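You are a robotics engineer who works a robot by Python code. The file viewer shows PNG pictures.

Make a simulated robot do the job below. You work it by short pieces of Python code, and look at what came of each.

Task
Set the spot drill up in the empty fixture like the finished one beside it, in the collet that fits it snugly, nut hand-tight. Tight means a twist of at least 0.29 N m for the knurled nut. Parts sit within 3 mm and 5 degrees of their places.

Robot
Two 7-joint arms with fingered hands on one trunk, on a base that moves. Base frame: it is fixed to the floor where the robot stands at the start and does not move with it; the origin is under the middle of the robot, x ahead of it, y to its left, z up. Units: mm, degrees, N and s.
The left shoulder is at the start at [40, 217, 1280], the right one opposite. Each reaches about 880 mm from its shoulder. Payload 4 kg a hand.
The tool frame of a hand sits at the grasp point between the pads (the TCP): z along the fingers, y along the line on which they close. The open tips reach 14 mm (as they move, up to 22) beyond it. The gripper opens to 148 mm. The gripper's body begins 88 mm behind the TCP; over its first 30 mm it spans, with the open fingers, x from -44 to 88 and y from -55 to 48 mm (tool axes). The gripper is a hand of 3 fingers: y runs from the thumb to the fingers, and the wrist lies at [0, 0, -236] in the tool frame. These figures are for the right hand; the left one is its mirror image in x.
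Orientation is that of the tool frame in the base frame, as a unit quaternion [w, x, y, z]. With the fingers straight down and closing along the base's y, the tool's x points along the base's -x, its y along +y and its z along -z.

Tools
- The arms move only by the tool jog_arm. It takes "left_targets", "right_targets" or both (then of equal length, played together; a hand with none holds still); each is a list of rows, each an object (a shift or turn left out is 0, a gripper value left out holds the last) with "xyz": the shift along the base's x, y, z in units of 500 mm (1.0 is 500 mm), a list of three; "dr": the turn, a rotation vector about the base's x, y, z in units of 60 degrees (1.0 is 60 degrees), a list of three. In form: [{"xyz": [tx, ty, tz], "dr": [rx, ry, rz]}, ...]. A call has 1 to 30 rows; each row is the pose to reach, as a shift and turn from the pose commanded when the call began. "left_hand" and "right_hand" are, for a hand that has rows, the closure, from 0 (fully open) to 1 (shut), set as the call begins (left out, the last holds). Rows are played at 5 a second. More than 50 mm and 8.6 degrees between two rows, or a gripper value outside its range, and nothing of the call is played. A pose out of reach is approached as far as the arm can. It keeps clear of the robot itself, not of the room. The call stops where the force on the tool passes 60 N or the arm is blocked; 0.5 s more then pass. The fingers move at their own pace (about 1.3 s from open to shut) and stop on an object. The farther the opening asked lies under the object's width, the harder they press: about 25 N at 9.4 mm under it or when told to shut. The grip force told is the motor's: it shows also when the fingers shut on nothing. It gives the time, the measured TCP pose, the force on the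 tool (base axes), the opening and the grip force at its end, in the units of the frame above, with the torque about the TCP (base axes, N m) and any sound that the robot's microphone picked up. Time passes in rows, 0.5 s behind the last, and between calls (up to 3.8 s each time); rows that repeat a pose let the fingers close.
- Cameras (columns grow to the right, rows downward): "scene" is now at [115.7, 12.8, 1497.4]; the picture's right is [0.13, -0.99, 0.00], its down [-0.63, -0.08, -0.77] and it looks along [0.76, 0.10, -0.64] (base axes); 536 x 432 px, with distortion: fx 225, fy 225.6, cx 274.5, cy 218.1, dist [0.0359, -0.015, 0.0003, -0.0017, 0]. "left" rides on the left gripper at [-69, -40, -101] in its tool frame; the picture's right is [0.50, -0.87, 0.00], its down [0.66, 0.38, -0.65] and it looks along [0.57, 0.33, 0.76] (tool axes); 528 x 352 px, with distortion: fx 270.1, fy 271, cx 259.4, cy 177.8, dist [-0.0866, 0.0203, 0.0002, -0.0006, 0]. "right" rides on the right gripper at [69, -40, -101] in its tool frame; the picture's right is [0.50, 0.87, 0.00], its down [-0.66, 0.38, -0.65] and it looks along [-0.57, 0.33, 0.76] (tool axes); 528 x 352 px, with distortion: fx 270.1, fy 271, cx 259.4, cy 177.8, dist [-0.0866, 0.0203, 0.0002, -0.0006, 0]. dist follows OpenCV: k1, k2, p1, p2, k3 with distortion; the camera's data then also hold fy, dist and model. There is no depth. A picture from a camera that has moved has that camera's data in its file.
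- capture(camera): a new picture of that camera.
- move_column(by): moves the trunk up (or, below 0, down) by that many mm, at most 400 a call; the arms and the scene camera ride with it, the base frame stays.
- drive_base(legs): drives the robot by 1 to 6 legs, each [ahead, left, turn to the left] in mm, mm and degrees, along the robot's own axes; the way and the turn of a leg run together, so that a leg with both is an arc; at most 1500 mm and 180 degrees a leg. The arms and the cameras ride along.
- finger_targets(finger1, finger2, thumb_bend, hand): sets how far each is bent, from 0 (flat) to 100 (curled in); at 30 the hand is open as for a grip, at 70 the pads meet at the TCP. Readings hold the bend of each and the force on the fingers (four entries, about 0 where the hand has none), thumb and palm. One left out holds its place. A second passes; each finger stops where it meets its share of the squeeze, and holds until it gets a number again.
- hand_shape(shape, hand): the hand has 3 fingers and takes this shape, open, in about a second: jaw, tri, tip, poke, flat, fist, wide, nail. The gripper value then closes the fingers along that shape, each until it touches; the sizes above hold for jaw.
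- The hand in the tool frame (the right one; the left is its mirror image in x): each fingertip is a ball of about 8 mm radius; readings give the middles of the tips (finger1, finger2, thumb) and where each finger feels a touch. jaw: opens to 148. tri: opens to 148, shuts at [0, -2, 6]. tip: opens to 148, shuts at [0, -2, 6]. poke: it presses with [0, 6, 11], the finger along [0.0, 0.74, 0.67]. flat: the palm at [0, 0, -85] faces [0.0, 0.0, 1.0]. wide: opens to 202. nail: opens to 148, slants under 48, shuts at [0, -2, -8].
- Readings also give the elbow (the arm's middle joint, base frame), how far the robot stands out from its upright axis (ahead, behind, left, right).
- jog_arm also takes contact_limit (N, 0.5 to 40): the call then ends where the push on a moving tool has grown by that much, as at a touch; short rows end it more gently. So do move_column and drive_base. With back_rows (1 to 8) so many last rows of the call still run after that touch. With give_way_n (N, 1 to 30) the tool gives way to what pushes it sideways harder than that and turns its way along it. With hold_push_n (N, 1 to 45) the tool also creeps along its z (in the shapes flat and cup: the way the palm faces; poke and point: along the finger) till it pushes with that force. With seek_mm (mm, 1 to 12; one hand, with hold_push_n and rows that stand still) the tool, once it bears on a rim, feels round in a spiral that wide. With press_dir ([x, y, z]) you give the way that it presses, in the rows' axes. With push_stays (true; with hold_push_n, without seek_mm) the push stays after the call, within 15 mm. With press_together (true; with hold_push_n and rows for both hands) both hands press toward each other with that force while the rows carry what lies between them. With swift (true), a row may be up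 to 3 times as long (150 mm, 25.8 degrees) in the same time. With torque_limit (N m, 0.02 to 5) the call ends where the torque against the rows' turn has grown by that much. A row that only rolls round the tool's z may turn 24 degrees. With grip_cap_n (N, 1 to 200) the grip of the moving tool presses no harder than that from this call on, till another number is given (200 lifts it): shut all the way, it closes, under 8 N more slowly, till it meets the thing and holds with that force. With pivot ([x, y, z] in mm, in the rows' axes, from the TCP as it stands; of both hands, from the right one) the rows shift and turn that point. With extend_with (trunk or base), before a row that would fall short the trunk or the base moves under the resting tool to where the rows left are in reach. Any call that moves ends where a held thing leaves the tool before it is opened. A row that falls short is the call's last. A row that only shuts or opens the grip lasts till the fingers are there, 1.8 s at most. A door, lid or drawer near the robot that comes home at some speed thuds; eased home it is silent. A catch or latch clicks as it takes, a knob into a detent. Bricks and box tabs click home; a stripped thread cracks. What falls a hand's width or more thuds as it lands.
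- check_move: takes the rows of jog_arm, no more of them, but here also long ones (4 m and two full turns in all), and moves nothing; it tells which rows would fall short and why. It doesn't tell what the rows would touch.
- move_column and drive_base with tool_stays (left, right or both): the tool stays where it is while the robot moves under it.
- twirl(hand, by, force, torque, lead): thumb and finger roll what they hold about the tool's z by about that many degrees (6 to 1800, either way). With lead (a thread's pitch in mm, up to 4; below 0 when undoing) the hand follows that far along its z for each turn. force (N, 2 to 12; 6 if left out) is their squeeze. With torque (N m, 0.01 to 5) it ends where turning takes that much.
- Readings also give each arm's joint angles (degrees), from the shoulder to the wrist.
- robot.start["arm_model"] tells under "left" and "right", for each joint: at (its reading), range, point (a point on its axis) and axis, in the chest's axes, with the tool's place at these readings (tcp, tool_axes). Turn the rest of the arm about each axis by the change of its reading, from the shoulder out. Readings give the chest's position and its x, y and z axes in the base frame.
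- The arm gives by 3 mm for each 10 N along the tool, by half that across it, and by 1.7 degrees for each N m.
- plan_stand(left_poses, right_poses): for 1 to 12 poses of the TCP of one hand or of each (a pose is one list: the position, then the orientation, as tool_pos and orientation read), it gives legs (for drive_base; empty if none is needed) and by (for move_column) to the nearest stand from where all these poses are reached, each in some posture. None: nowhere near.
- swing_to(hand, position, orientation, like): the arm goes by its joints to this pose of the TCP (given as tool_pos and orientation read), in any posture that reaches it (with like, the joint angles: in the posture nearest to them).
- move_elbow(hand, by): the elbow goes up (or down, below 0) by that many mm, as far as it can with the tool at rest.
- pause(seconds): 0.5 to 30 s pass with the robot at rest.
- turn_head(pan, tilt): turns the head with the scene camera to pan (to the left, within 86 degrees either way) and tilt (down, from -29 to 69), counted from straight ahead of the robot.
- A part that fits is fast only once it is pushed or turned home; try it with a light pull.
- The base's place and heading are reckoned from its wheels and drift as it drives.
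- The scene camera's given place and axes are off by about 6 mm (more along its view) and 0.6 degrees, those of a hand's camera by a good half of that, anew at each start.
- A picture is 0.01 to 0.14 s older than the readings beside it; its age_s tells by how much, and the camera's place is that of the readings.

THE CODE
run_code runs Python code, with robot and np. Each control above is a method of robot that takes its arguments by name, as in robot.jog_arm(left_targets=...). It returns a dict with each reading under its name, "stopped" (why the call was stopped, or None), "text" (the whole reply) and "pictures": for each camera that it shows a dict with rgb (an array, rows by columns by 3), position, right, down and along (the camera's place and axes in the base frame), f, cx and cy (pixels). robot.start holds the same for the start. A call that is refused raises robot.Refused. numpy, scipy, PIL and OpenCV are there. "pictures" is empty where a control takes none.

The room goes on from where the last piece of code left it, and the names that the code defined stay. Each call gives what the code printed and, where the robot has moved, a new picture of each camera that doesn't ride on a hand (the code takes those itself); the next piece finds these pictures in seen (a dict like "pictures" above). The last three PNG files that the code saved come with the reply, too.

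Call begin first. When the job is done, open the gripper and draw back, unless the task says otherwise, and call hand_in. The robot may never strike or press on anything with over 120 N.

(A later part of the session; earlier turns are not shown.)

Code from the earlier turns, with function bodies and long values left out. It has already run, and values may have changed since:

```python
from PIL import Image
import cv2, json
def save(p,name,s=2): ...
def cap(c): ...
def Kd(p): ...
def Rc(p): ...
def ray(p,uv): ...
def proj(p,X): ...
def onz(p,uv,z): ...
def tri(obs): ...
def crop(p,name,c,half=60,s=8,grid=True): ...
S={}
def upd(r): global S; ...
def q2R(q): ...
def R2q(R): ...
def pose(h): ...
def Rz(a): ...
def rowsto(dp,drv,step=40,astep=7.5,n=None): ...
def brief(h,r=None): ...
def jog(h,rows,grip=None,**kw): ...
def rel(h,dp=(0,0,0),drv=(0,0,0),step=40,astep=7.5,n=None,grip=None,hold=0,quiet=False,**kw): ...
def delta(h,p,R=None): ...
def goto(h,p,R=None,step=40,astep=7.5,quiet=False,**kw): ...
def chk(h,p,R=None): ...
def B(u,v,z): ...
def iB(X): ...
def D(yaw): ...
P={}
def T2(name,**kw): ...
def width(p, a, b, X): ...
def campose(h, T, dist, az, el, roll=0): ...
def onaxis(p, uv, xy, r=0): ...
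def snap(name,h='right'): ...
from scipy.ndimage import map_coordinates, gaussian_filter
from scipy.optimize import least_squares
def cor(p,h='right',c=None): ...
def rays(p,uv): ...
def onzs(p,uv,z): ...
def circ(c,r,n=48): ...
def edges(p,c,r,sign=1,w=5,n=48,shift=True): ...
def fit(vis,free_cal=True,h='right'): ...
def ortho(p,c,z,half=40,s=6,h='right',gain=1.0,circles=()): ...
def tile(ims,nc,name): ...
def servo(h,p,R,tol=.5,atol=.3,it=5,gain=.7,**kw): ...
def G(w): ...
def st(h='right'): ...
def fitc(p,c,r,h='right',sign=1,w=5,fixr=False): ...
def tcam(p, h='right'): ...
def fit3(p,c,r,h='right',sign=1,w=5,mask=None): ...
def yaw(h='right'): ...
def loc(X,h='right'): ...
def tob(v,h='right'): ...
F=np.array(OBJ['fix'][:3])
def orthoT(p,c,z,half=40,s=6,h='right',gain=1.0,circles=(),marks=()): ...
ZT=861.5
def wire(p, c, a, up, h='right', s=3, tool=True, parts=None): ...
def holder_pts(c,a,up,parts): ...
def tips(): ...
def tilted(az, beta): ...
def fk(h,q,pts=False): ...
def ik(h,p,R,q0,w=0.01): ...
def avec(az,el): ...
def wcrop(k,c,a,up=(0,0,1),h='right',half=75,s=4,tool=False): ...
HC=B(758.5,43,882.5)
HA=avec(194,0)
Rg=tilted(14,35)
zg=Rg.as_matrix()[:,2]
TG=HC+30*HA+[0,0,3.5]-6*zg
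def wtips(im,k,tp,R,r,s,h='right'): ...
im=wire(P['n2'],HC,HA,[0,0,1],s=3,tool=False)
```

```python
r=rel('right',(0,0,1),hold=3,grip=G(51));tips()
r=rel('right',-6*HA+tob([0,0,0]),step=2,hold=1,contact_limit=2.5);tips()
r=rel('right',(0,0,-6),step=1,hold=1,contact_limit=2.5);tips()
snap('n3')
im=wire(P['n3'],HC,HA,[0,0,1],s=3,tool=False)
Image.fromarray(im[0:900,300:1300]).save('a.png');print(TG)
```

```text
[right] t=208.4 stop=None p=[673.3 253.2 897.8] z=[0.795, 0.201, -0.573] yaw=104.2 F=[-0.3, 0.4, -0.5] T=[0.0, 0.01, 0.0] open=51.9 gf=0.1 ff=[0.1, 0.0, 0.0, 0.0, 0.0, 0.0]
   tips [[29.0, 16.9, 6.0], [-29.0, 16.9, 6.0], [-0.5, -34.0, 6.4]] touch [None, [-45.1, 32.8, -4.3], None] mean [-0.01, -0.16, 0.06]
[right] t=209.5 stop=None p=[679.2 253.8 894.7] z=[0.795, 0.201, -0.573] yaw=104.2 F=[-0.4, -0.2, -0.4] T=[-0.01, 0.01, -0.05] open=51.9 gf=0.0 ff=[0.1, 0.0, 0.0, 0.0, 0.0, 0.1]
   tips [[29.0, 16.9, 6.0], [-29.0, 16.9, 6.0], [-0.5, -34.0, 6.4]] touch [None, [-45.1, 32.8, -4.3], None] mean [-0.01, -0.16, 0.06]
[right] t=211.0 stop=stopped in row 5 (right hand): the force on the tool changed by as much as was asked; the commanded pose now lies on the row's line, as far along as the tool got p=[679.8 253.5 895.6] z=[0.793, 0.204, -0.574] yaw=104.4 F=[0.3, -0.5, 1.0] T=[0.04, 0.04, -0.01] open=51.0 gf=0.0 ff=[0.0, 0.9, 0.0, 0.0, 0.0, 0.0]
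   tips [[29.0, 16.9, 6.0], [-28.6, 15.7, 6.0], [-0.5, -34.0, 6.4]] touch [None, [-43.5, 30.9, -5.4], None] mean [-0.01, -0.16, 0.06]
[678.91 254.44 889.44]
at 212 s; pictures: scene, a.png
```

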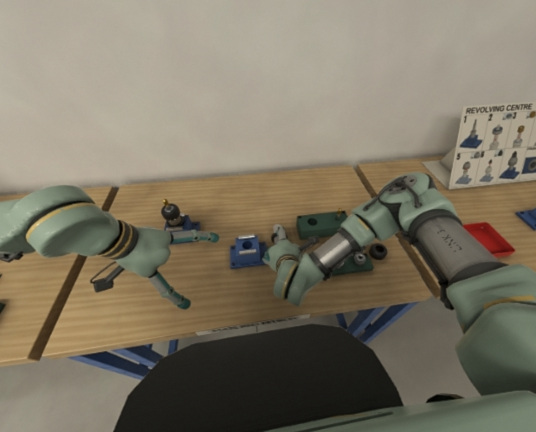

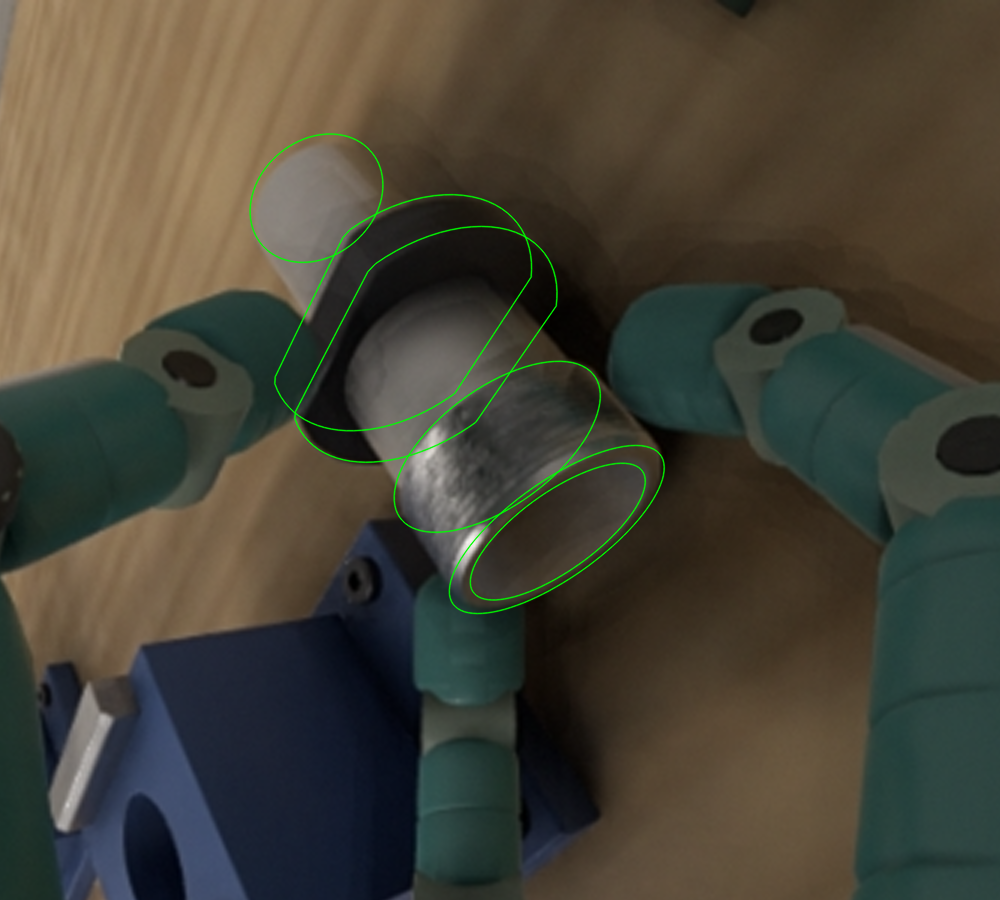

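```python
r=rel('right',n=1,hold=4,grip=G(30),grip_cap_n=11);tips()
snap('n4')
r=rel('right',(0,0,8),step=2,hold=3);tips()
snap('n5');snap('l6','left')
tile([cv2.resize(P[k]['rgb'][30:260,130:400],None,fx=2.5,fy=2.5,interpolation=cv2.INTER_CUBIC) for k in ['n4','n5']],2,'a.png');crop(P['l6'],'b.png',(250,170),(90,70),6)
```

```text
[right] t=213.6 stop=None p=[679.8 253.5 895.5] z=[0.796, 0.198, -0.572] yaw=104.5 F=[-0.3, 0.0, 0.8] T=[-0.01, -0.02, 0.02] open=36.6 gf=10.8 ff=[9.6, 9.3, 0.0, 0.0, 4.8, 0.0]
   tips [[25.0, 10.6, 6.5], [-25.0, 11.9, 5.8], [0.1, -20.5, 3.8]] touch [[20.5, 11.4, 5.4], [-18.5, 11.1, 4.7], [-0.7, -15.2, 6.6]] mean [0.26, -0.14, 0.0]
[right] t=216.1 stop=None p=[679.5 255.9 901.8] z=[0.794, 0.2, -0.574] yaw=104.2 F=[-0.7, 0.4, -2.6] T=[-0.01, 0.0, -0.01] open=36.0 gf=10.3 ff=[10.7, 10.7, 0.0, 0.0, 2.4, 0.0]
   tips [[24.7, 12.7, 6.0], [-24.9, 13.8, 6.6], [-0.2, -18.9, 3.4]] touch [[19.0, 12.0, 5.2], [-19.5, 12.0, 5.0], [0.2, -12.6, 4.4]] mean [0.45, -0.19, -3.3]
at 217 s; pictures: scene, a.png, b.png
```

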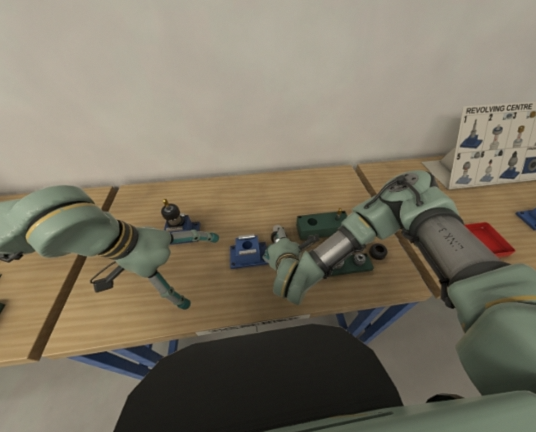

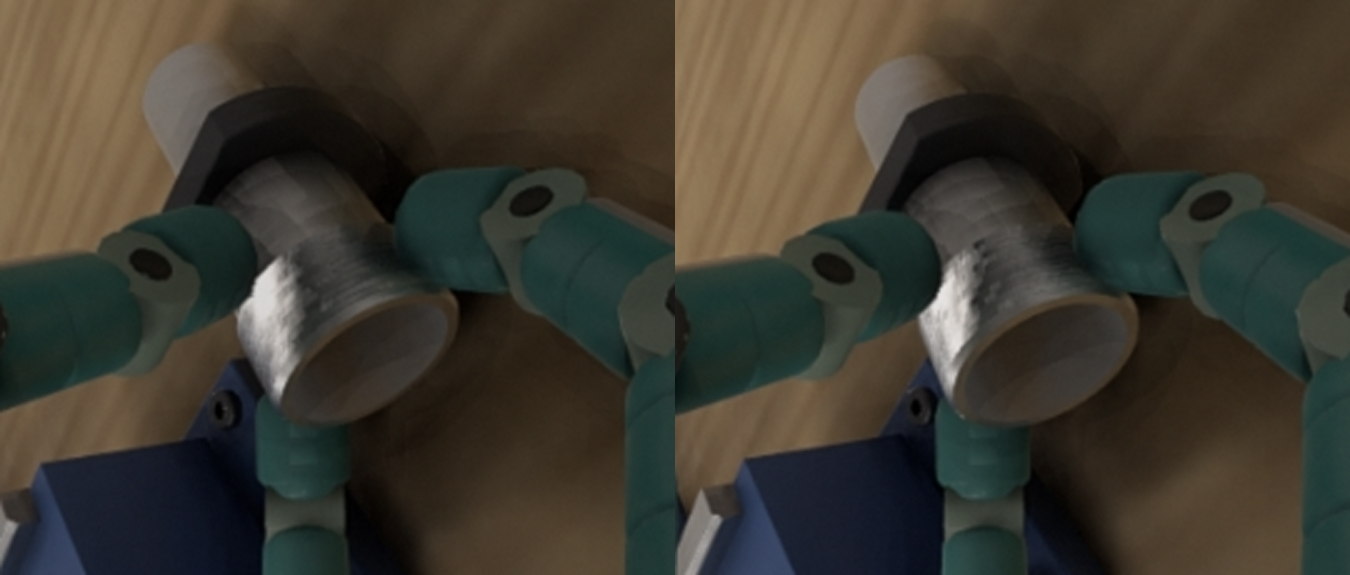

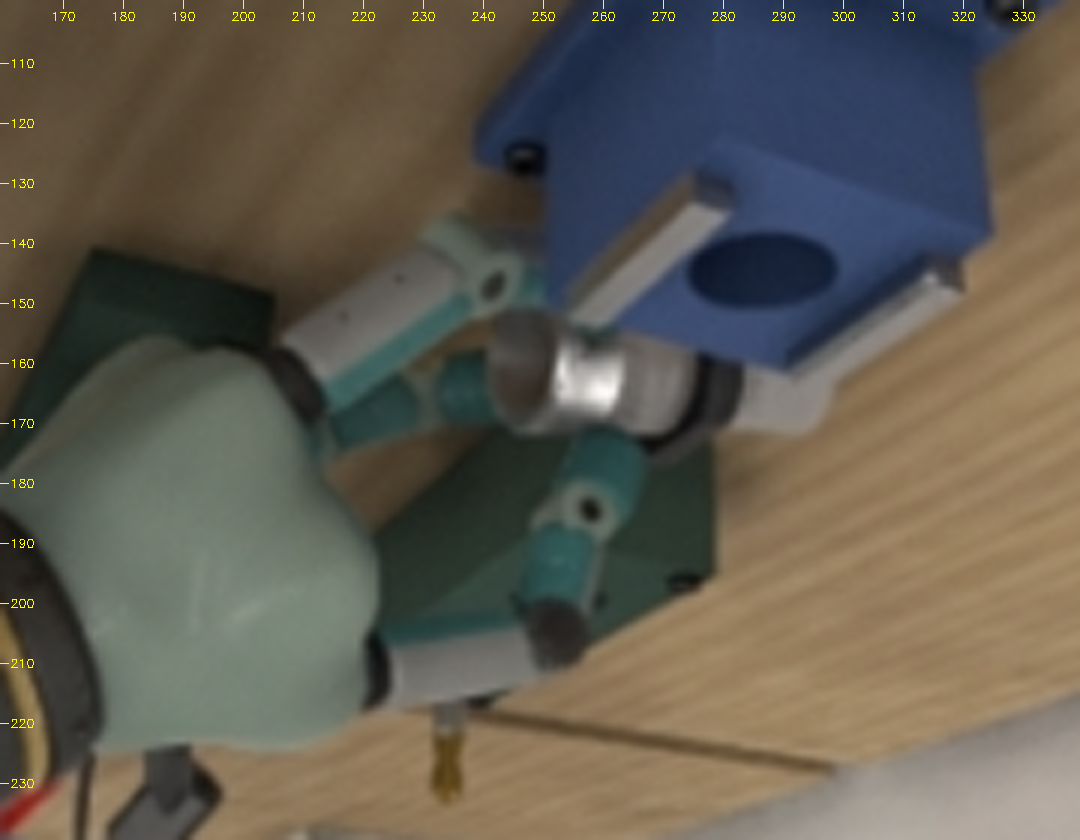

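```python
r=rel('right',(0,0,-5),step=1,hold=3);tips()
r=rel('right',n=1,hold=3,grip=G(50));tips()
snap('n6')
HA2=avec(194,10)
HC2=B(759.5,43,883)
tile([wcrop('n6',HC2,HA2,half=120,s=3),wcrop('n6',HC,HA,half=120,s=3)],2,'a.png')
```

```text
[right] t=218.8 stop=None p=[678.6 254.3 898.2] z=[0.796, 0.2, -0.572] yaw=104.3 F=[-1.2, -2.0, 2.6] T=[-0.02, -0.01, 0.0] open=36.3 gf=11.3 ff=[12.1, 10.9, 0.0, 0.0, 2.6, 0.0]
   tips [[24.7, 12.7, 6.0], [-24.5, 13.0, 5.1], [-1.4, -19.7, 3.0]] touch [[20.4, 11.9, 4.6], [-19.0, 12.2, 5.1], [-0.1, -13.0, 5.2]] mean [-1.75, -1.86, 2.2]
[right] t=220.6 stop=None p=[679.4 254.2 897.6] z=[0.796, 0.2, -0.572] yaw=104.3 F=[0.3, 0.6, -0.6] T=[0.0, 0.04, 0.03] open=50.3 gf=0.0 ff=[0.0, 0.0, 0.0, 0.0, 0.0, 0.0]
   tips [[29.2, 16.2, 5.6], [-28.1, 15.9, 5.5], [-0.1, -32.2, 5.4]] touch [[20.4, 11.9, 4.6], [-19.0, 12.2, 5.1], [-0.1, -13.0, 5.2]] mean [-0.46, -0.49, 0.57]
at 221 s; pictures: scene, a.png
```

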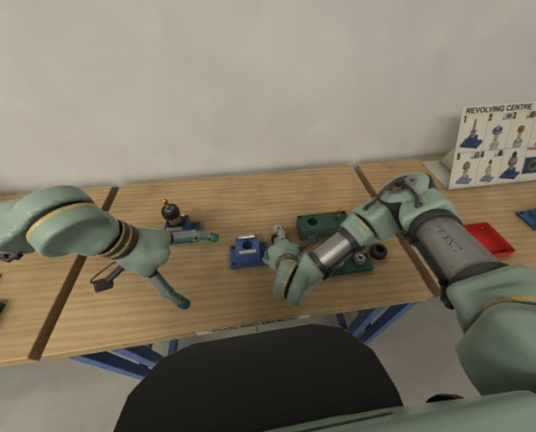

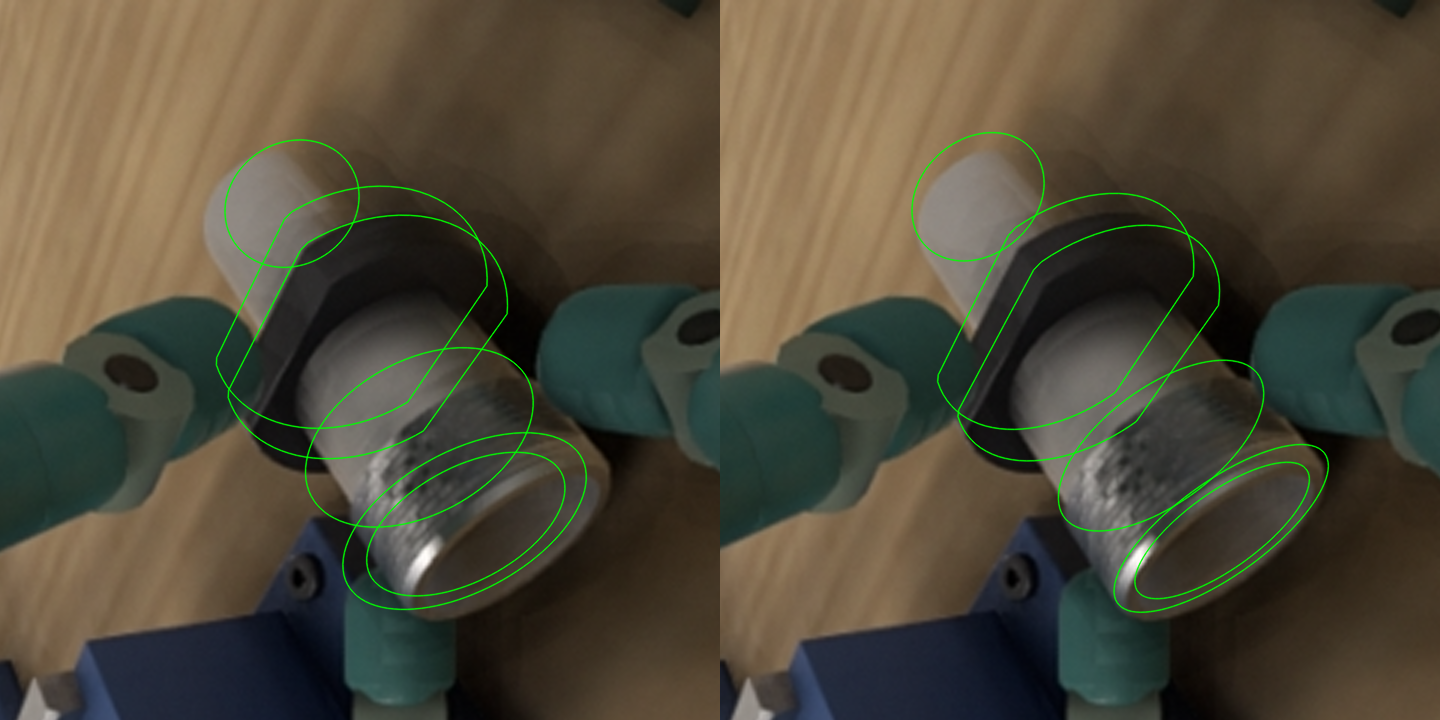

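```python
r=rel('right',(0,0,-2.3),hold=2,contact_limit=2.5)
r=rel('right',n=1,hold=4,grip=G(28),grip_cap_n=11.5);tips()
p0,R0=pose('right')
pin_t=np.array([0,12,5.5]);pin0=p0+R0.apply(pin_t)
fw=avec(14,0);PIV=np.array([*(pin0+79.5*fw)[:2],ZT]);L=np.linalg.norm(pin0-PIV);psi0=np.degrees(np.arcsin((pin0[2]-ZT)/L));print(L,psi0,iB(PIV))
def arcpose(psi):
    f=(psi-psi0)/(97.8-psi0);R=tilted(14,35+55*f)
    pin=PIV-L*np.cos(np.radians(psi))*fw+[0,0,L*np.sin(np.radians(psi))]
    return pin-R.apply(pin_t),R
def arcrows(a,b,st=2.5):
    pa,Ra=arcpose(a);rows=[]
    for s in np.linspace(a,b,int(np.ceil((b-a)/st))+1)[1:]:
        p,R=arcpose(s);rows.append({'xyz':((p-pa)/500).tolist(),'dr':(np.degrees((R*Ra.inv()).as_rotvec())/60).tolist()})
    return rows
print(robot.check_move(right_targets=arcrows(psi0,97.8,5))['text'])
ims=[]
for a,b in [(psi0,32),(32,52)]:
    rows=arcrows(a,b,2);r=jog('right',rows+[rows[-1]]*2);brief('right');tips()
    ims.append(cv2.resize(snap('t')['rgb'][30:260,130:400],None,fx=2.5,fy=2.5,interpolation=cv2.INTER_CUBIC))
    if r['stopped']:break
tile(ims,2,'a.png');crop(snap('t','left'),'b.png',(260,180),(90,70),6)
```

```text
[right] t=221.9 stop=None p=[679.9 256.3 895.3] z=[0.796, 0.2, -0.572] yaw=104.3 F=[-0.4, 0.2, -0.2] T=[0.01, 0.0, 0.01] open=50.3 gf=0.0 ff=[0.1, 0.0, 0.1, 0.0, 0.0, 0.1]
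[right] t=223.9 stop=None p=[680.4 256.  893.8] z=[0.796, 0.2, -0.572] yaw=104.3 F=[0.4, 0.4, 0.4] T=[-0.01, -0.03, 0.0] open=40.8 gf=11.3 ff=[8.9, 8.7, 0.1, 0.1, 1.9, 0.0]
   tips [[24.8, 9.9, 5.0], [-25.3, 9.6, 4.1], [-0.4, -20.9, 2.8]] touch [[18.3, 8.6, 4.3], [-20.0, 10.5, 4.0], [0.0, -14.4, 4.1]] mean [1.01, 0.11, -0.21]
81.81157452277678 13.65249796325502 [802.56  41.83 861.5 ]
every row is in reach
right fingertips at the last pose, as now bent (base frame): [[773.0, 253.0, 944.0], [761.0, 301.0, 945.0], [797.0, 284.0, 946.0]]
[right] t=226.4 stop=None p=[691.3 258.2 917.6] z=[0.665, 0.166, -0.728] yaw=104.2 F=[-0.9, -0.1, -2.3] T=[-0.08, 0.01, -0.02] open=39.7 gf=11.4 ff=[10.1, 9.7, 0.0, 0.1, 0.4, 0.1]
   tips [[24.8, 11.2, 5.4], [-24.7, 10.2, 5.3], [0.0, -20.0, 2.8]] touch [[18.7, 10.0, 5.1], [-20.3, 10.6, 4.7], [0.1, -12.4, 4.2]] mean [0.04, -0.51, -2.87]
[right] t=229.4 stop=None p=[711.6 262.2 936.2] z=[0.486, 0.124, -0.865] yaw=104.2 F=[0.1, 0.4, -3.1] T=[-0.01, 0.01, 0.03] open=40.6 gf=11.5 ff=[8.0, 8.1, 0.0, 0.1, 0.6, 0.0]
   tips [[25.4, 10.2, 5.5], [-24.7, 10.2, 5.3], [-0.4, -18.9, 2.1]] touch [[19.1, 10.5, 4.7], [-19.3, 10.5, 4.7], [-0.7, -12.4, 3.5]] mean [0.46, -0.04, -3.52]
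at 230 s; pictures: scene, a.png, b.png
```

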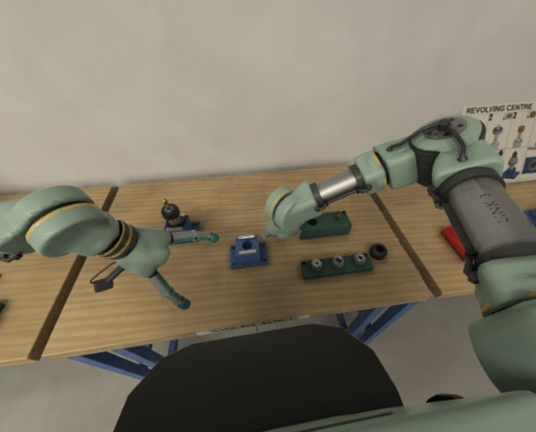

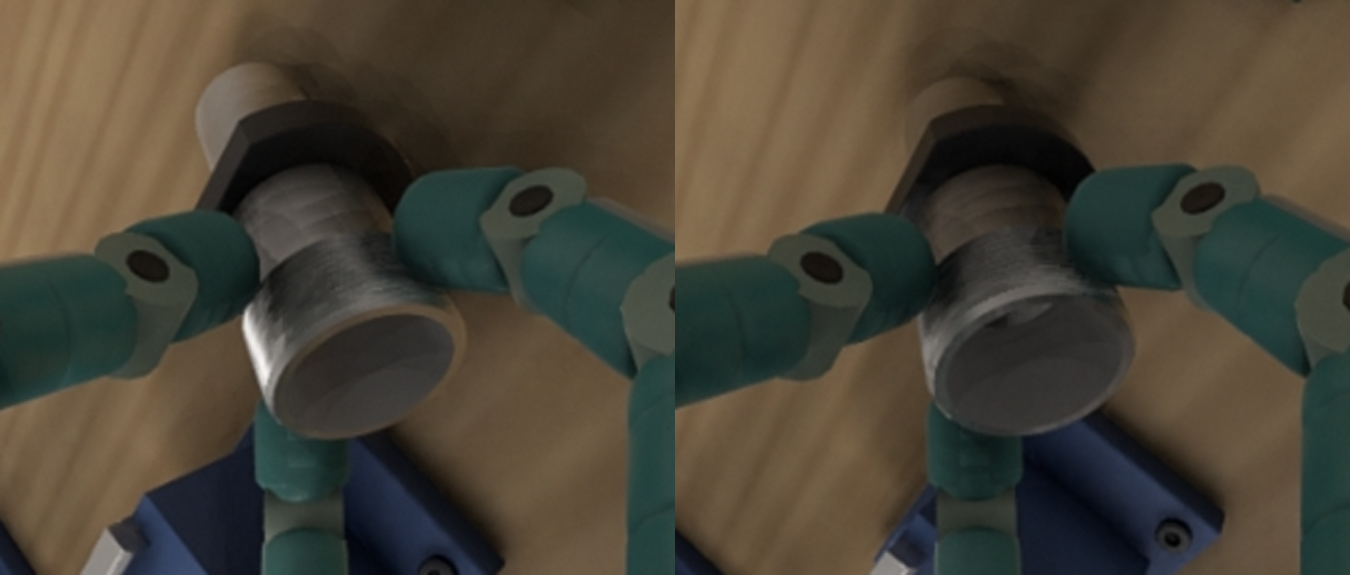

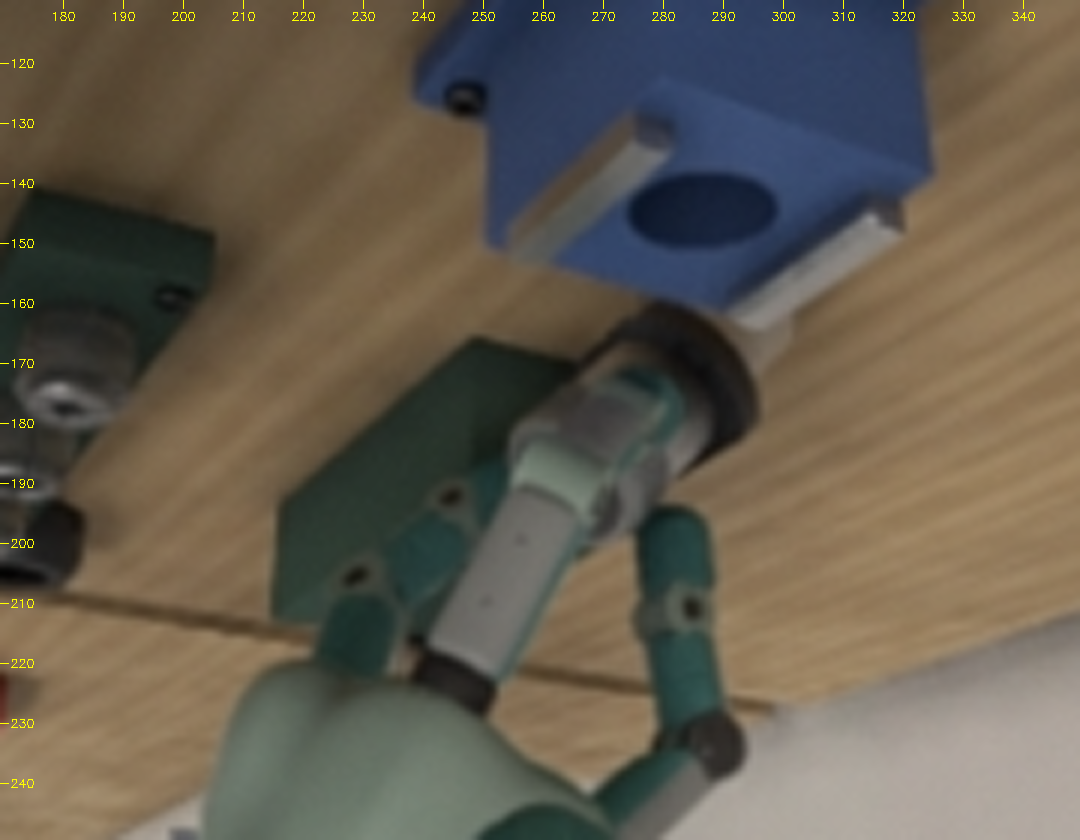

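```python
ims=[]
for a,b in [(52,72),(72,90)]:
    rows=arcrows(a,b,2);r=jog('right',rows+[rows[-1]]*2);brief('right');tips()
    ims.append(cv2.resize(snap('t')['rgb'][30:260,130:400],None,fx=2.5,fy=2.5,interpolation=cv2.INTER_CUBIC))
    if r['stopped']:break
tile(ims,2,'a.png');crop(snap('tl','left'),'b.png',(290,190),(90,70),6)
```

```text
[right] t=233.1 stop=None p=[739.1 268.5 948.3] z=[0.283, 0.073, -0.956] yaw=104.0 F=[-0.2, 0.9, -3.9] T=[0.0, 0.02, 0.01] open=40.7 gf=11.5 ff=[8.4, 8.5, 0.0, 0.1, 0.5, 0.0]
   tips [[25.4, 10.2, 5.5], [-24.7, 10.2, 5.3], [-0.4, -18.9, 2.1]] touch [[20.3, 9.1, 5.5], [-19.8, 9.5, 4.4], [-0.2, -12.2, 2.2]] mean [0.25, 0.43, -4.1]
[right] t=235.9 stop=None p=[764.2 276.7 950.7] z=[0.086, 0.016, -0.996] yaw=104.2 F=[-0.1, 0.7, -4.8] T=[0.0, -0.03, 0.01] open=40.5 gf=11.6 ff=[8.1, 8.3, 0.0, 0.0, 0.8, 0.1]
   tips [[25.4, 10.2, 5.5], [-24.7, 10.2, 5.3], [-0.4, -18.9, 2.1]] touch [[20.1, 8.5, 5.4], [-19.6, 10.6, 5.3], [-0.1, -11.3, 2.4]] mean [-0.14, 0.8, -4.81]
at 237 s; pictures: scene, a.png, b.png
```

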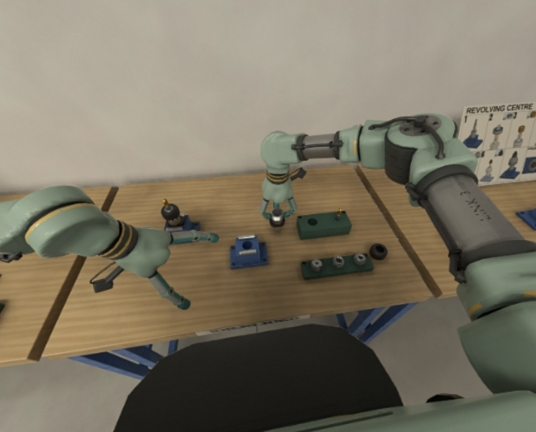

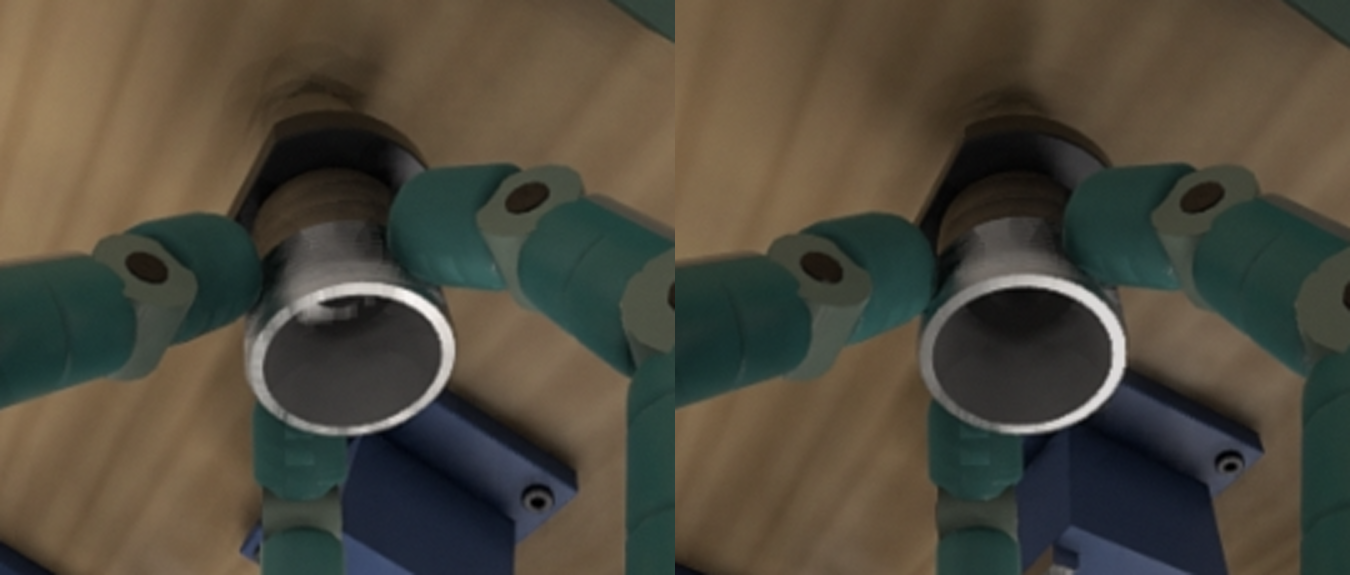

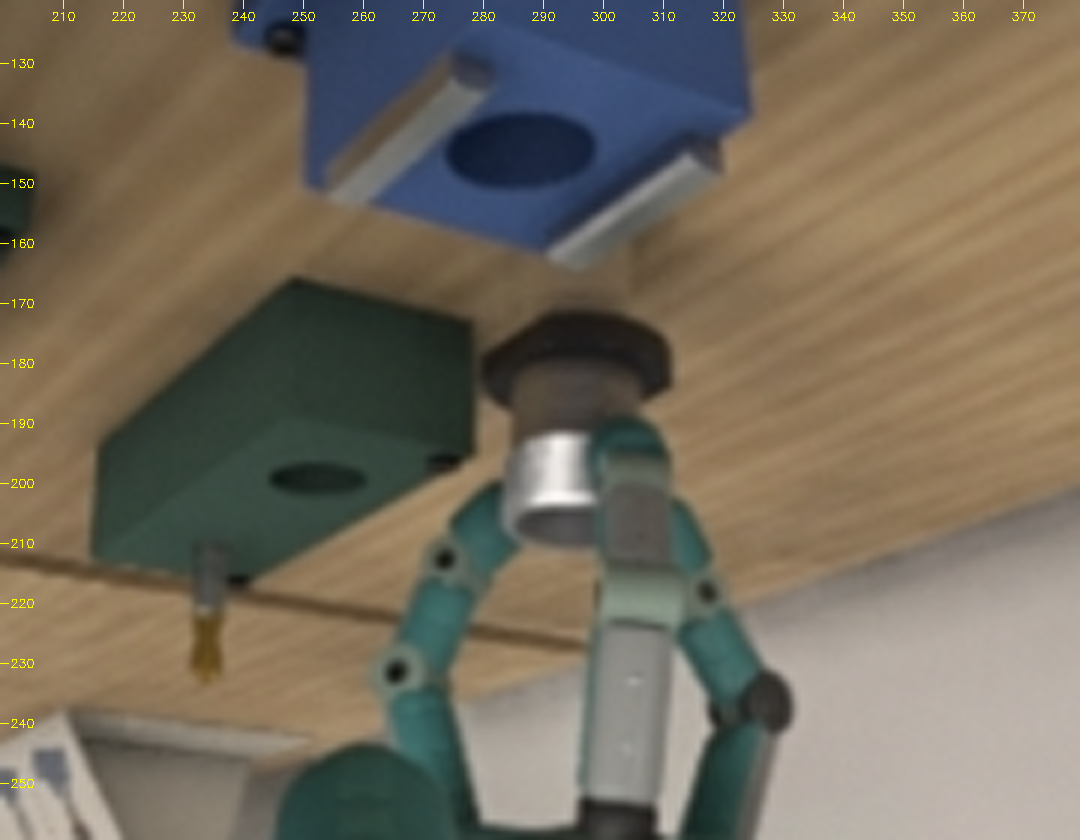

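```python
def edges3(q,pts,pts_out,sign=1,w=5):
    g=gaussian_filter(q['rgb'].astype(float).mean(2),0.6)
    uv=proj(q,pts);nn=proj(q,pts_out)-uv;nn/=np.linalg.norm(nn,axis=1)[:,None]
    samp=lambda a:map_coordinates(g,[a[...,1],a[...,0]],order=1,mode='nearest')
    best=None
    for dx in np.arange(-w,w+.1,.5):
        for dy in np.arange(-w,w+.1,.5):
            a=uv+[dx,dy];sc=np.mean(np.clip(sign*(samp(a+nn)-samp(a-nn)),-25,25))
            if best is None or sc>best[0]:best=(sc,dx,dy)
    uv=uv+best[1:];t=np.arange(-2,2.01,.125)
    a=uv[:,None,:]+t[None,:,None]*nn[:,None,:]
    gr=sign*(samp(a+.5*nn[:,None,:])-samp(a-.5*nn[:,None,:]));k=gr.argmax(1);ok=(k>0)&(k<len(t)-1)&(gr.max(1)>3)
    return (uv+t[k][:,None]*nn)[ok]
def fit5(p,c,r,h='right',sign=1,w=8,tilt=(0,0)):
    q=tcam(p,h);x=np.r_[c,tilt].astype(float);o=np.array(q['position'])
    def nrm(x): n=np.array([np.tan(np.radians(x[3])),np.tan(np.radians(x[4])),1]);return n/np.linalg.norm(n)
    for it in range(4):
        n=nrm(x);e1=np.cross([0,1,0],n);e1/=np.linalg.norm(e1);e2=np.cross(n,e1);a=np.linspace(0,2*np.pi,72,endpoint=False)
        U=np.outer(np.cos(a),e1)+np.outer(np.sin(a),e2)
        E=edges3(q,x[:3]+r*U,x[:3]+(r+.5)*U,sign,w if it==0 else 1);V=rays(q,E)
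        def f(x):
            n=nrm(x);t=((x[:3]-o)@n)/(V@n);return np.linalg.norm(o+V*t[:,None]-x[:3],axis=1)-r
        s=least_squares(f,x,loss='soft_l1',f_scale=.15);x=s.x
    return x,tob(nrm(x),h),round(float(np.std(s.fun)),2),len(E)
print('ref g1',fit5(P['g1'],[0,0,15.6],16.33)[0])
rows=arcrows(90,97.8,2);r=jog('right',rows+[rows[-1]]*2);brief('right');tips()
print(fit5(snap('t'),[0,7,6],16.33))
for i in range(5):
    if S['right_mean force'][2]>-1: break
    r=rel('right',(0,0,-1),hold=3);tips()
print(fit5(snap('t'),[0,7,6],16.33))
save(P['t'],'a.png');crop(snap('tl','left'),'b.png',(290,190),(90,70),6)
```

```text
ref g1 [ 0.15 -0.09 15.6   0.04 -0.14]
[right] t=238.3 stop=None p=[775.7 280.  949.2] z=[0.004, 0.002, -1.0] yaw=104.1 F=[-1.4, -0.3, -2.7] T=[-0.05, -0.03, -0.01] open=40.2 gf=12.1 ff=[8.7, 8.5, 0.1, 0.0, 0.7, 0.0]
   tips [[25.4, 10.2, 5.5], [-24.7, 10.2, 5.3], [-0.4, -18.9, 2.1]] touch [[19.8, 9.1, 5.3], [-19.3, 9.5, 4.7], [0.1, -12.3, 2.6]] mean [-0.4, -0.76, -3.37]
(array([-0.24,  7.33,  5.65,  0.  , -1.  ]), array([0.01, 0.  , 1.  ]), 0.11, 72)
[right] t=239.7 stop=None p=[777.  280.6 949.3] z=[0.001, 0.002, -1.0] yaw=104.0 F=[-0.7, -0.1, -1.0] T=[-0.03, 0.0, -0.01] open=41.0 gf=11.3 ff=[9.6, 9.5, 0.1, 0.0, 0.8, 0.0]
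   tips [[25.4, 10.2, 5.5], [-24.7, 10.2, 5.3], [-0.4, -18.9, 2.1]] touch [[19.8, 8.5, 4.3], [-18.9, 9.7, 5.5], [-0.3, -11.7, 2.3]] mean [-0.98, -0.36, -0.65]
(array([-0.25,  7.07,  6.39,  0.54, -1.97]), array([0.03, 0.02, 1.  ]), 0.1, 72)
at 241 s; pictures: scene, a.png, b.png
```

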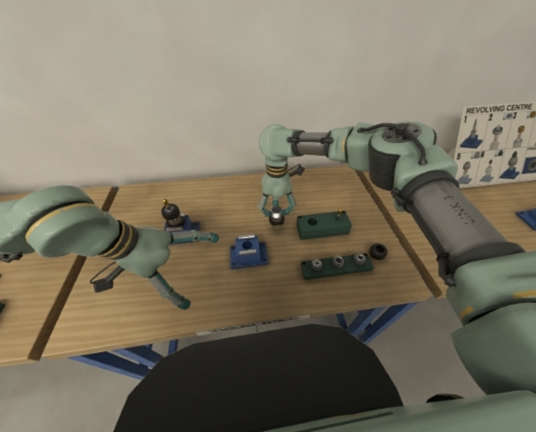

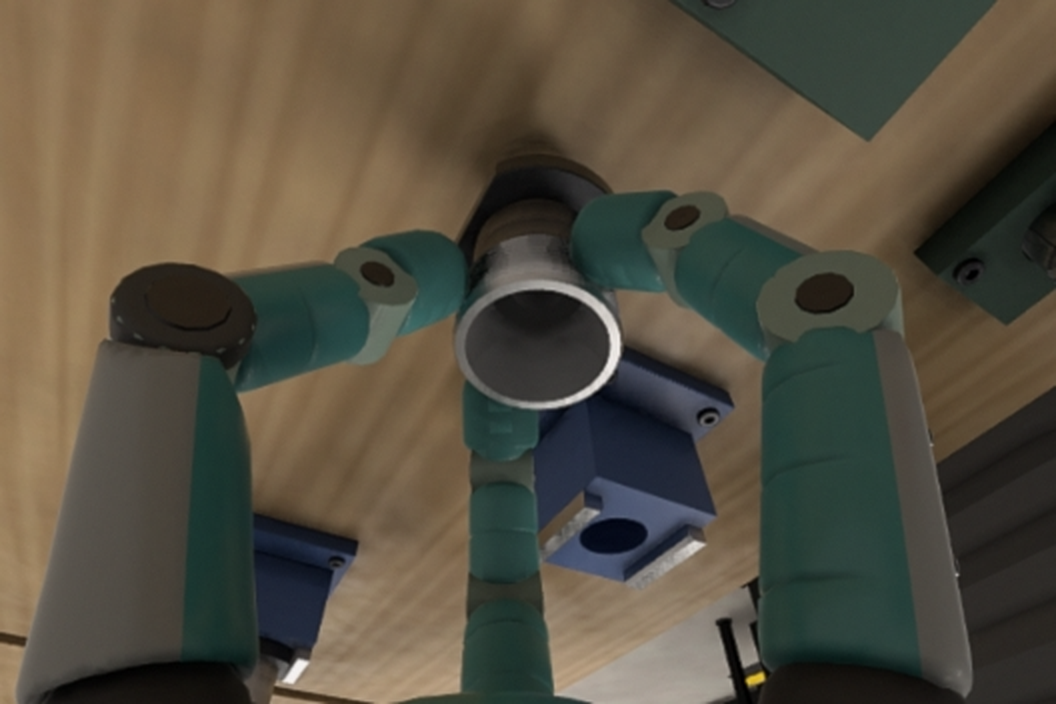

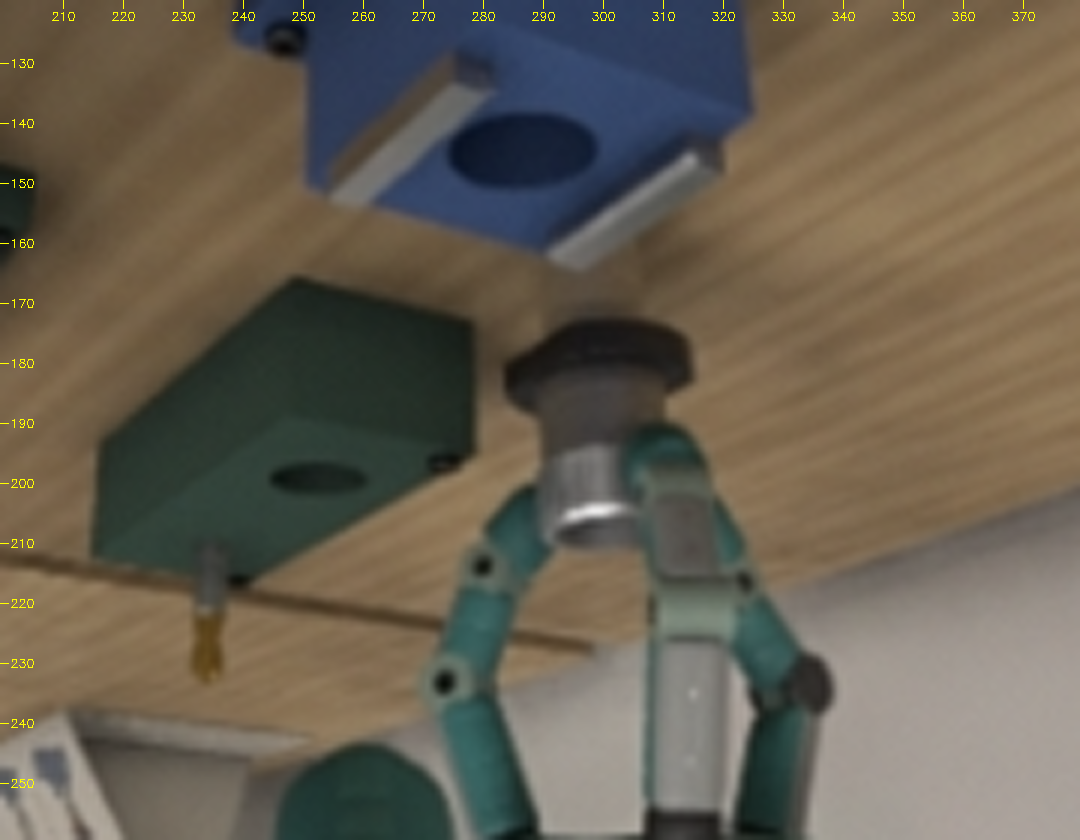

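```python
r=rel('right',n=1,hold=3,grip=G(58));tips()
x=fit5(snap('t'),[0,7,6],16.33);print(x);c=x[0][:3]
def centre(c,r,zgoal,h='right',tol=.45,n=5,w=8,cl=3,off=(0,0)):
    for i in range(n):
        d=np.array([c[0]-off[0],c[1]-off[1],c[2]-zgoal])
        if np.linalg.norm(d[:2])<tol and abs(d[2])<1: break
        k=.85 if np.linalg.norm(d)<3 else 1
        rr=rel(h,tob(d*k,h),step=4,hold=2,quiet=True,contact_limit=cl)
        if rr['stopped']: print('STOP',rr['stopped']);break
        c,e,m=fit3(snap('t',h),c-d*k,r,h,w=w);print('  c',c,e,m)
    return c
c=centre(c,16.33,c[2],n=1)
c=centre(c,16.33,16.5)
brief('right');print(S['right_joint angles'])
Image.fromarray(orthoT(P['t'],[0,0],c[2]-42.7,40,8,gain=1.8,circles=[27])).save('a.png')
```

```text
[right] t=243.3 stop=None p=[777.3 280.5 949.8] z=[0.001, 0.002, -1.0] yaw=104.0 F=[0.4, -0.2, -0.2] T=[0.01, 0.02, -0.01] open=58.0 gf=0.1 ff=[0.1, 0.1, 0.1, 0.0, 0.0, 0.0]
   tips [[32.2, 18.2, 4.9], [-32.7, 19.1, 5.7], [-0.3, -36.7, 5.9]] touch [[20.4, 8.8, 5.3], [-19.2, 10.3, 4.6], [0.3, -12.1, 2.1]] mean [-0.29, -0.06, -0.7]
(array([-0.02, 10.81,  4.95, -0.27, -0.13]), array([ 0.  , -0.01,  1.  ]), 0.1, 72)
  c [ 0.55 -0.81  6.22] 0.11 72
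  c [ 0.25  0.73 16.56] 0.11 72
  c [ 0.31  0.77 16.5 ] 0.11 72
  c [-0.74 -0.46 16.46] 0.11 72
  c [ 0.31 -0.12 16.81] 0.11 72
[right] t=251.3 stop=None p=[767.1 277.  937.5] z=[0.001, 0.002, -1.0] yaw=104.0 F=[0.5, -0.1, 0.2] T=[0.0, 0.0, -0.01] open=58.0 gf=0.1 ff=[0.0, 0.1, 0.1, 0.0, 0.0, 0.1]
[89.2, 14.3, -108.7, 65.0, 122.3, -85.9, -103.2]
at 251 s; pictures: scene, a.png
```

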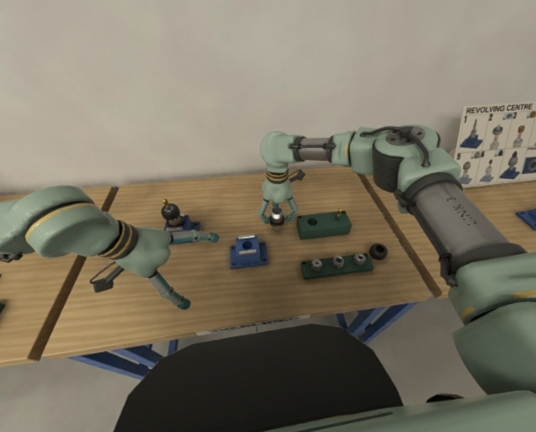

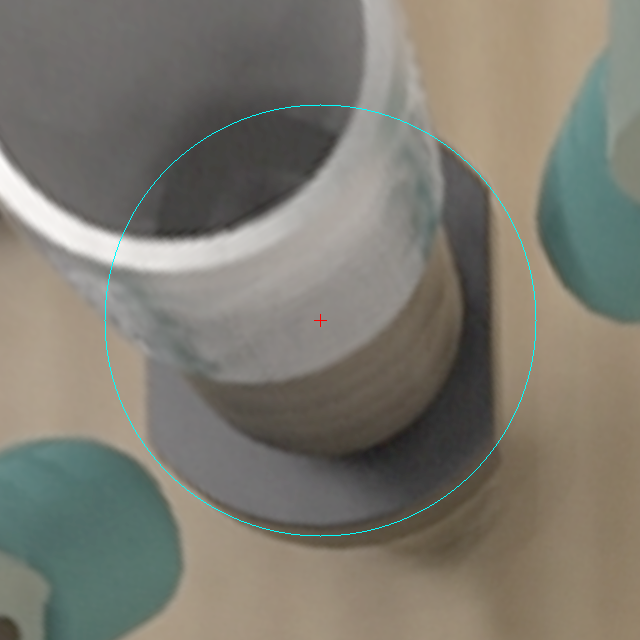

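```python
def inh(c,r=16.33):
    x=fit5(snap('t'),c,r,w=3);print('   in hand',x[0],x[2]);return x[0][:3]
r=rel('right',n=1,hold=4,grip=G(26),grip_cap_n=12);tips();c=inh(c)
r=rel('right',(0,0,4.5),step=1.5,hold=3);tips();c=inh(c)
upd(robot.pause(seconds=3));c=inh(c)
r=rel('right',B(-20,0,0),(0,0,2),step=5,hold=3);tips();c=inh(c)
r=rel('right',B(-20,0,0),(0,0,0),step=10,hold=3);tips();c=inh(c)
```

```text
[right] t=252.9 stop=None p=[766.8 276.5 937.2] z=[0.001, 0.002, -1.0] yaw=104.0 F=[-0.8, 0.6, -1.5] T=[-0.05, 0.02, -0.02] open=36.7 gf=8.4 ff=[5.8, 6.7, 0.0, 0.0, 6.2, 0.1]
   tips [[21.1, 11.7, 5.2], [-20.8, 12.0, 5.1], [0.0, -25.4, 4.8]] touch [[17.0, 8.9, 3.9], [-18.1, 10.1, 3.5], [-1.0, -18.6, 4.0]] mean [0.04, 0.09, -0.07]
   in hand [ 0.18 -0.11 17.33  0.03 -0.06] 0.11
[right] t=254.7 stop=None p=[766.1 276.1 940.5] z=[0.001, 0.002, -1.0] yaw=104.0 F=[-0.5, 0.1, -5.6] T=[-0.01, -0.02, 0.02] open=35.6 gf=11.8 ff=[9.2, 9.3, 0.1, 0.0, 9.6, 0.0]
   tips [[21.1, 11.7, 5.2], [-20.8, 12.0, 5.1], [0.0, -25.4, 4.8]] touch [[16.6, 9.1, 3.9], [-16.0, 10.3, 3.5], [0.6, -19.8, 4.4]] mean [-0.21, -0.11, -5.41]
   in hand [-0.01 -0.2  16.75 -0.39  0.04] 0.09
   in hand [ 0.01 -0.35 16.9  -0.17 -0.04] 0.1
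[right] t=260.2 stop=None p=[747.2 270.9 941.5] z=[-0.003, -0.0, -1.0] yaw=106.3 F=[0.2, -0.3, -5.8] T=[0.01, 0.01, -0.04] open=35.6 gf=11.7 ff=[8.9, 9.8, 0.0, 0.0, 10.0, 0.1]
   tips [[21.1, 11.7, 5.2], [-20.8, 12.0, 5.1], [0.0, -25.4, 4.8]] touch [[17.4, 8.5, 3.3], [-16.1, 9.3, 3.8], [-0.5, -19.3, 3.5]] mean [-0.06, -0.18, -5.71]
   in hand [ 0.04 -0.34 16.88 -0.17  0.  ] 0.1
[right] t=261.8 stop=None p=[727.  265.2 941.4] z=[-0.003, -0.0, -1.0] yaw=106.3 F=[0.1, -0.2, -4.8] T=[0.02, 0.01, 0.03] open=35.3 gf=11.8 ff=[9.1, 9.5, 0.0, 0.0, 9.7, 0.1]
   tips [[21.0, 10.8, 4.9], [-20.8, 12.0, 5.1], [-0.1, -24.0, 5.7]] touch [[16.6, 8.0, 4.3], [-16.2, 9.0, 4.0], [-0.2, -20.0, 3.6]] mean [-0.77, 0.24, -5.74]
   in hand [-0.22 -1.18 16.69 -1.05 -0.9 ] 0.1
at 262 s; pictures: scene
```

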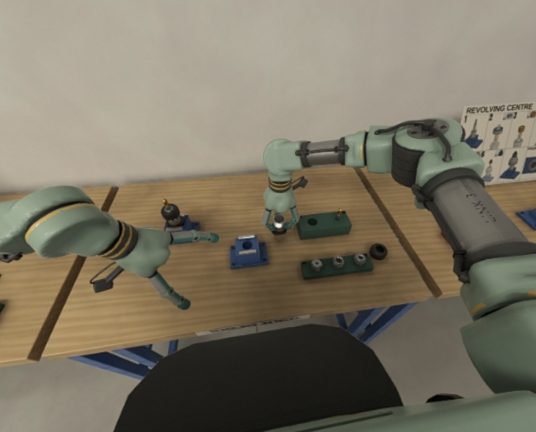

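```python
upd(robot.pause(seconds=2));c=inh(c)
upd(robot.pause(seconds=2));c=inh(c)
def smooth(h,dp,drv=(0,0,0),v=4.0,w=2.0,hold=2,**kw):
    # eased rows, at most v mm and w degrees a row
    dp=np.array(dp,float);drv=np.array(drv,float)
    n=int(max(3,np.ceil(1.5*np.linalg.norm(dp)/v),np.ceil(1.5*np.linalg.norm(drv)/w)))
    if n+hold>30:
        k=int(np.ceil(n/(30-hold)))
        for i in range(k):
            r=smooth(h,dp/k,drv/k,v*1.0001,w*1.0001,hold,**kw)
            if r['stopped']:break
        return r
    s=np.arange(1,n+1)/n;s=3*s**2-2*s**3
    rows=[{'xyz':(dp*f/500).tolist(),'dr':(drv*f/60).tolist()} for f in s];rows+=[rows[-1]]*hold
    r=jog(h,rows,**kw);brief(h);return r
print(iB(pose('right')[0]))
r=smooth('right',(0,0,72),v=5);tips();c=inh(c)
```

```text
in hand [-0.02 -1.32 16.92 -0.32 -1.05] 0.1
   in hand [ 0.24 -1.54 17.15  0.47 -1.1 ] 0.1
[772.62  40.9  941.5 ]
[right] t=272.2 stop=None p=[ 727.3  266.2 1014.3] z=[-0.003, -0.0, -1.0] yaw=106.3 F=[0.0, 0.1, -6.1] T=[0.04, 0.01, 0.01] open=34.9 gf=12.6 ff=[9.2, 9.3, 0.0, 0.0, 10.3, 0.0]
   tips [[21.0, 10.8, 4.9], [-21.3, 10.8, 5.7], [-0.1, -24.0, 5.7]] touch [[16.4, 7.6, 4.1], [-16.0, 8.9, 3.1], [0.0, -19.8, 5.0]] mean [-0.04, 0.04, -6.16]
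   in hand [ 0.45 -1.05 16.56  0.26 -0.41] 0.11
at 273 s; pictures: scene
```

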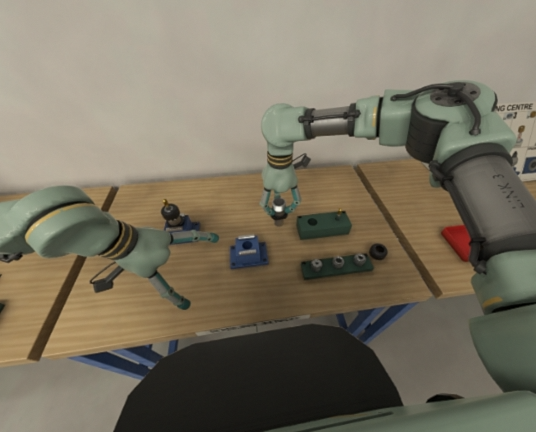

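```python
p,R=campose('left',[F[0],F[1],945],335,-68,12);print(p);cc=chk('left',p,R)
chk('right',[F[0],F[1],1014],D(106.3));chk('right',[F[0],F[1],955],D(106.3))
if 'every row' in cc['text']: goto('left',p,R,step=20,astep=4,hold=1)
c=inh(c)
d=np.array([F[0],F[1],1014.3])-pose('right')[0]
r=smooth('right',d/2,v=4.5);tips();c=inh(c)
if not r['stopped']:
    r=smooth('right',d/2,v=4.5);tips();c=inh(c)
print(S['right_joint angles'])
snap('p0');snap('p0l','left');save(P['p0'],'a.png');crop(P['p0l'],'b.png',(260,180),(90,80),6)
```

```text
[570.79 541.   982.64]
every row is in reach
left fingertips at the last pose, as now bent (base frame): [[494.0, 541.0, 953.0], [596.0, 477.0, 1028.0], [625.0, 594.0, 954.0]]
every row is in reach
right fingertips at the last pose, as now bent (base frame): [[643.0, 329.0, 1009.0], [631.0, 369.0, 1008.0], [671.0, 359.0, 1008.0]]
every row is in reach
right fingertips at the last pose, as now bent (base frame): [[643.0, 329.0, 950.0], [631.0, 369.0, 949.0], [671.0, 359.0, 949.0]]
[left] t=274.8 stop=None p=[571.9 540.6 981.2] z=[0.23, -0.564, -0.793] yaw=136.5 F=[0.7, -0.2, -0.1] T=[0.0, 0.01, 0.0] open=147.8 gf=0.1 ff=[0.0, 0.1, 0.1, 0.0, 0.0, 0.0]
   in hand [ 0.23 -1.16 16.67 -0.2  -1.07] 0.1
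[right] t=280.0 stop=None p=[ 688.3  308.5 1013.9] z=[-0.003, -0.0, -1.0] yaw=106.3 F=[0.5, -0.6, -6.0] T=[0.0, 0.05, -0.02] open=35.2 gf=12.1 ff=[8.8, 10.2, 0.0, 0.1, 10.5, 0.0]
   tips [[21.0, 10.8, 4.9], [-20.5, 10.8, 4.4], [-0.1, -24.0, 5.7]] touch [[17.1, 8.7, 3.8], [-16.1, 8.4, 3.6], [-1.6, -19.6, 4.4]] mean [-0.35, 0.25, -5.87]
   in hand [ 0.35 -1.1  16.53 -0.29 -0.89] 0.11
[right] t=285.0 stop=None p=[ 647.2  352.1 1013.3] z=[-0.003, -0.0, -1.0] yaw=106.3 F=[-0.8, 0.2, -5.3] T=[0.01, 0.01, 0.01] open=36.0 gf=12.1 ff=[9.0, 9.9, 0.0, 0.0, 10.6, 0.0]
   tips [[21.0, 10.8, 4.9], [-20.5, 10.8, 4.4], [0.4, -24.7, 5.1]] touch [[16.7, 7.8, 4.5], [-15.9, 8.7, 3.9], [-0.1, -20.2, 4.1]] mean [0.03, 0.28, -5.44]
   in hand [ 0.03 -0.87 16.94 -0.38 -0.51] 0.11
[100.6, 8.1, -109.7, 86.0, 127.4, -86.7, -80.6]
at 287 s; pictures: scene, a.png, b.png
```

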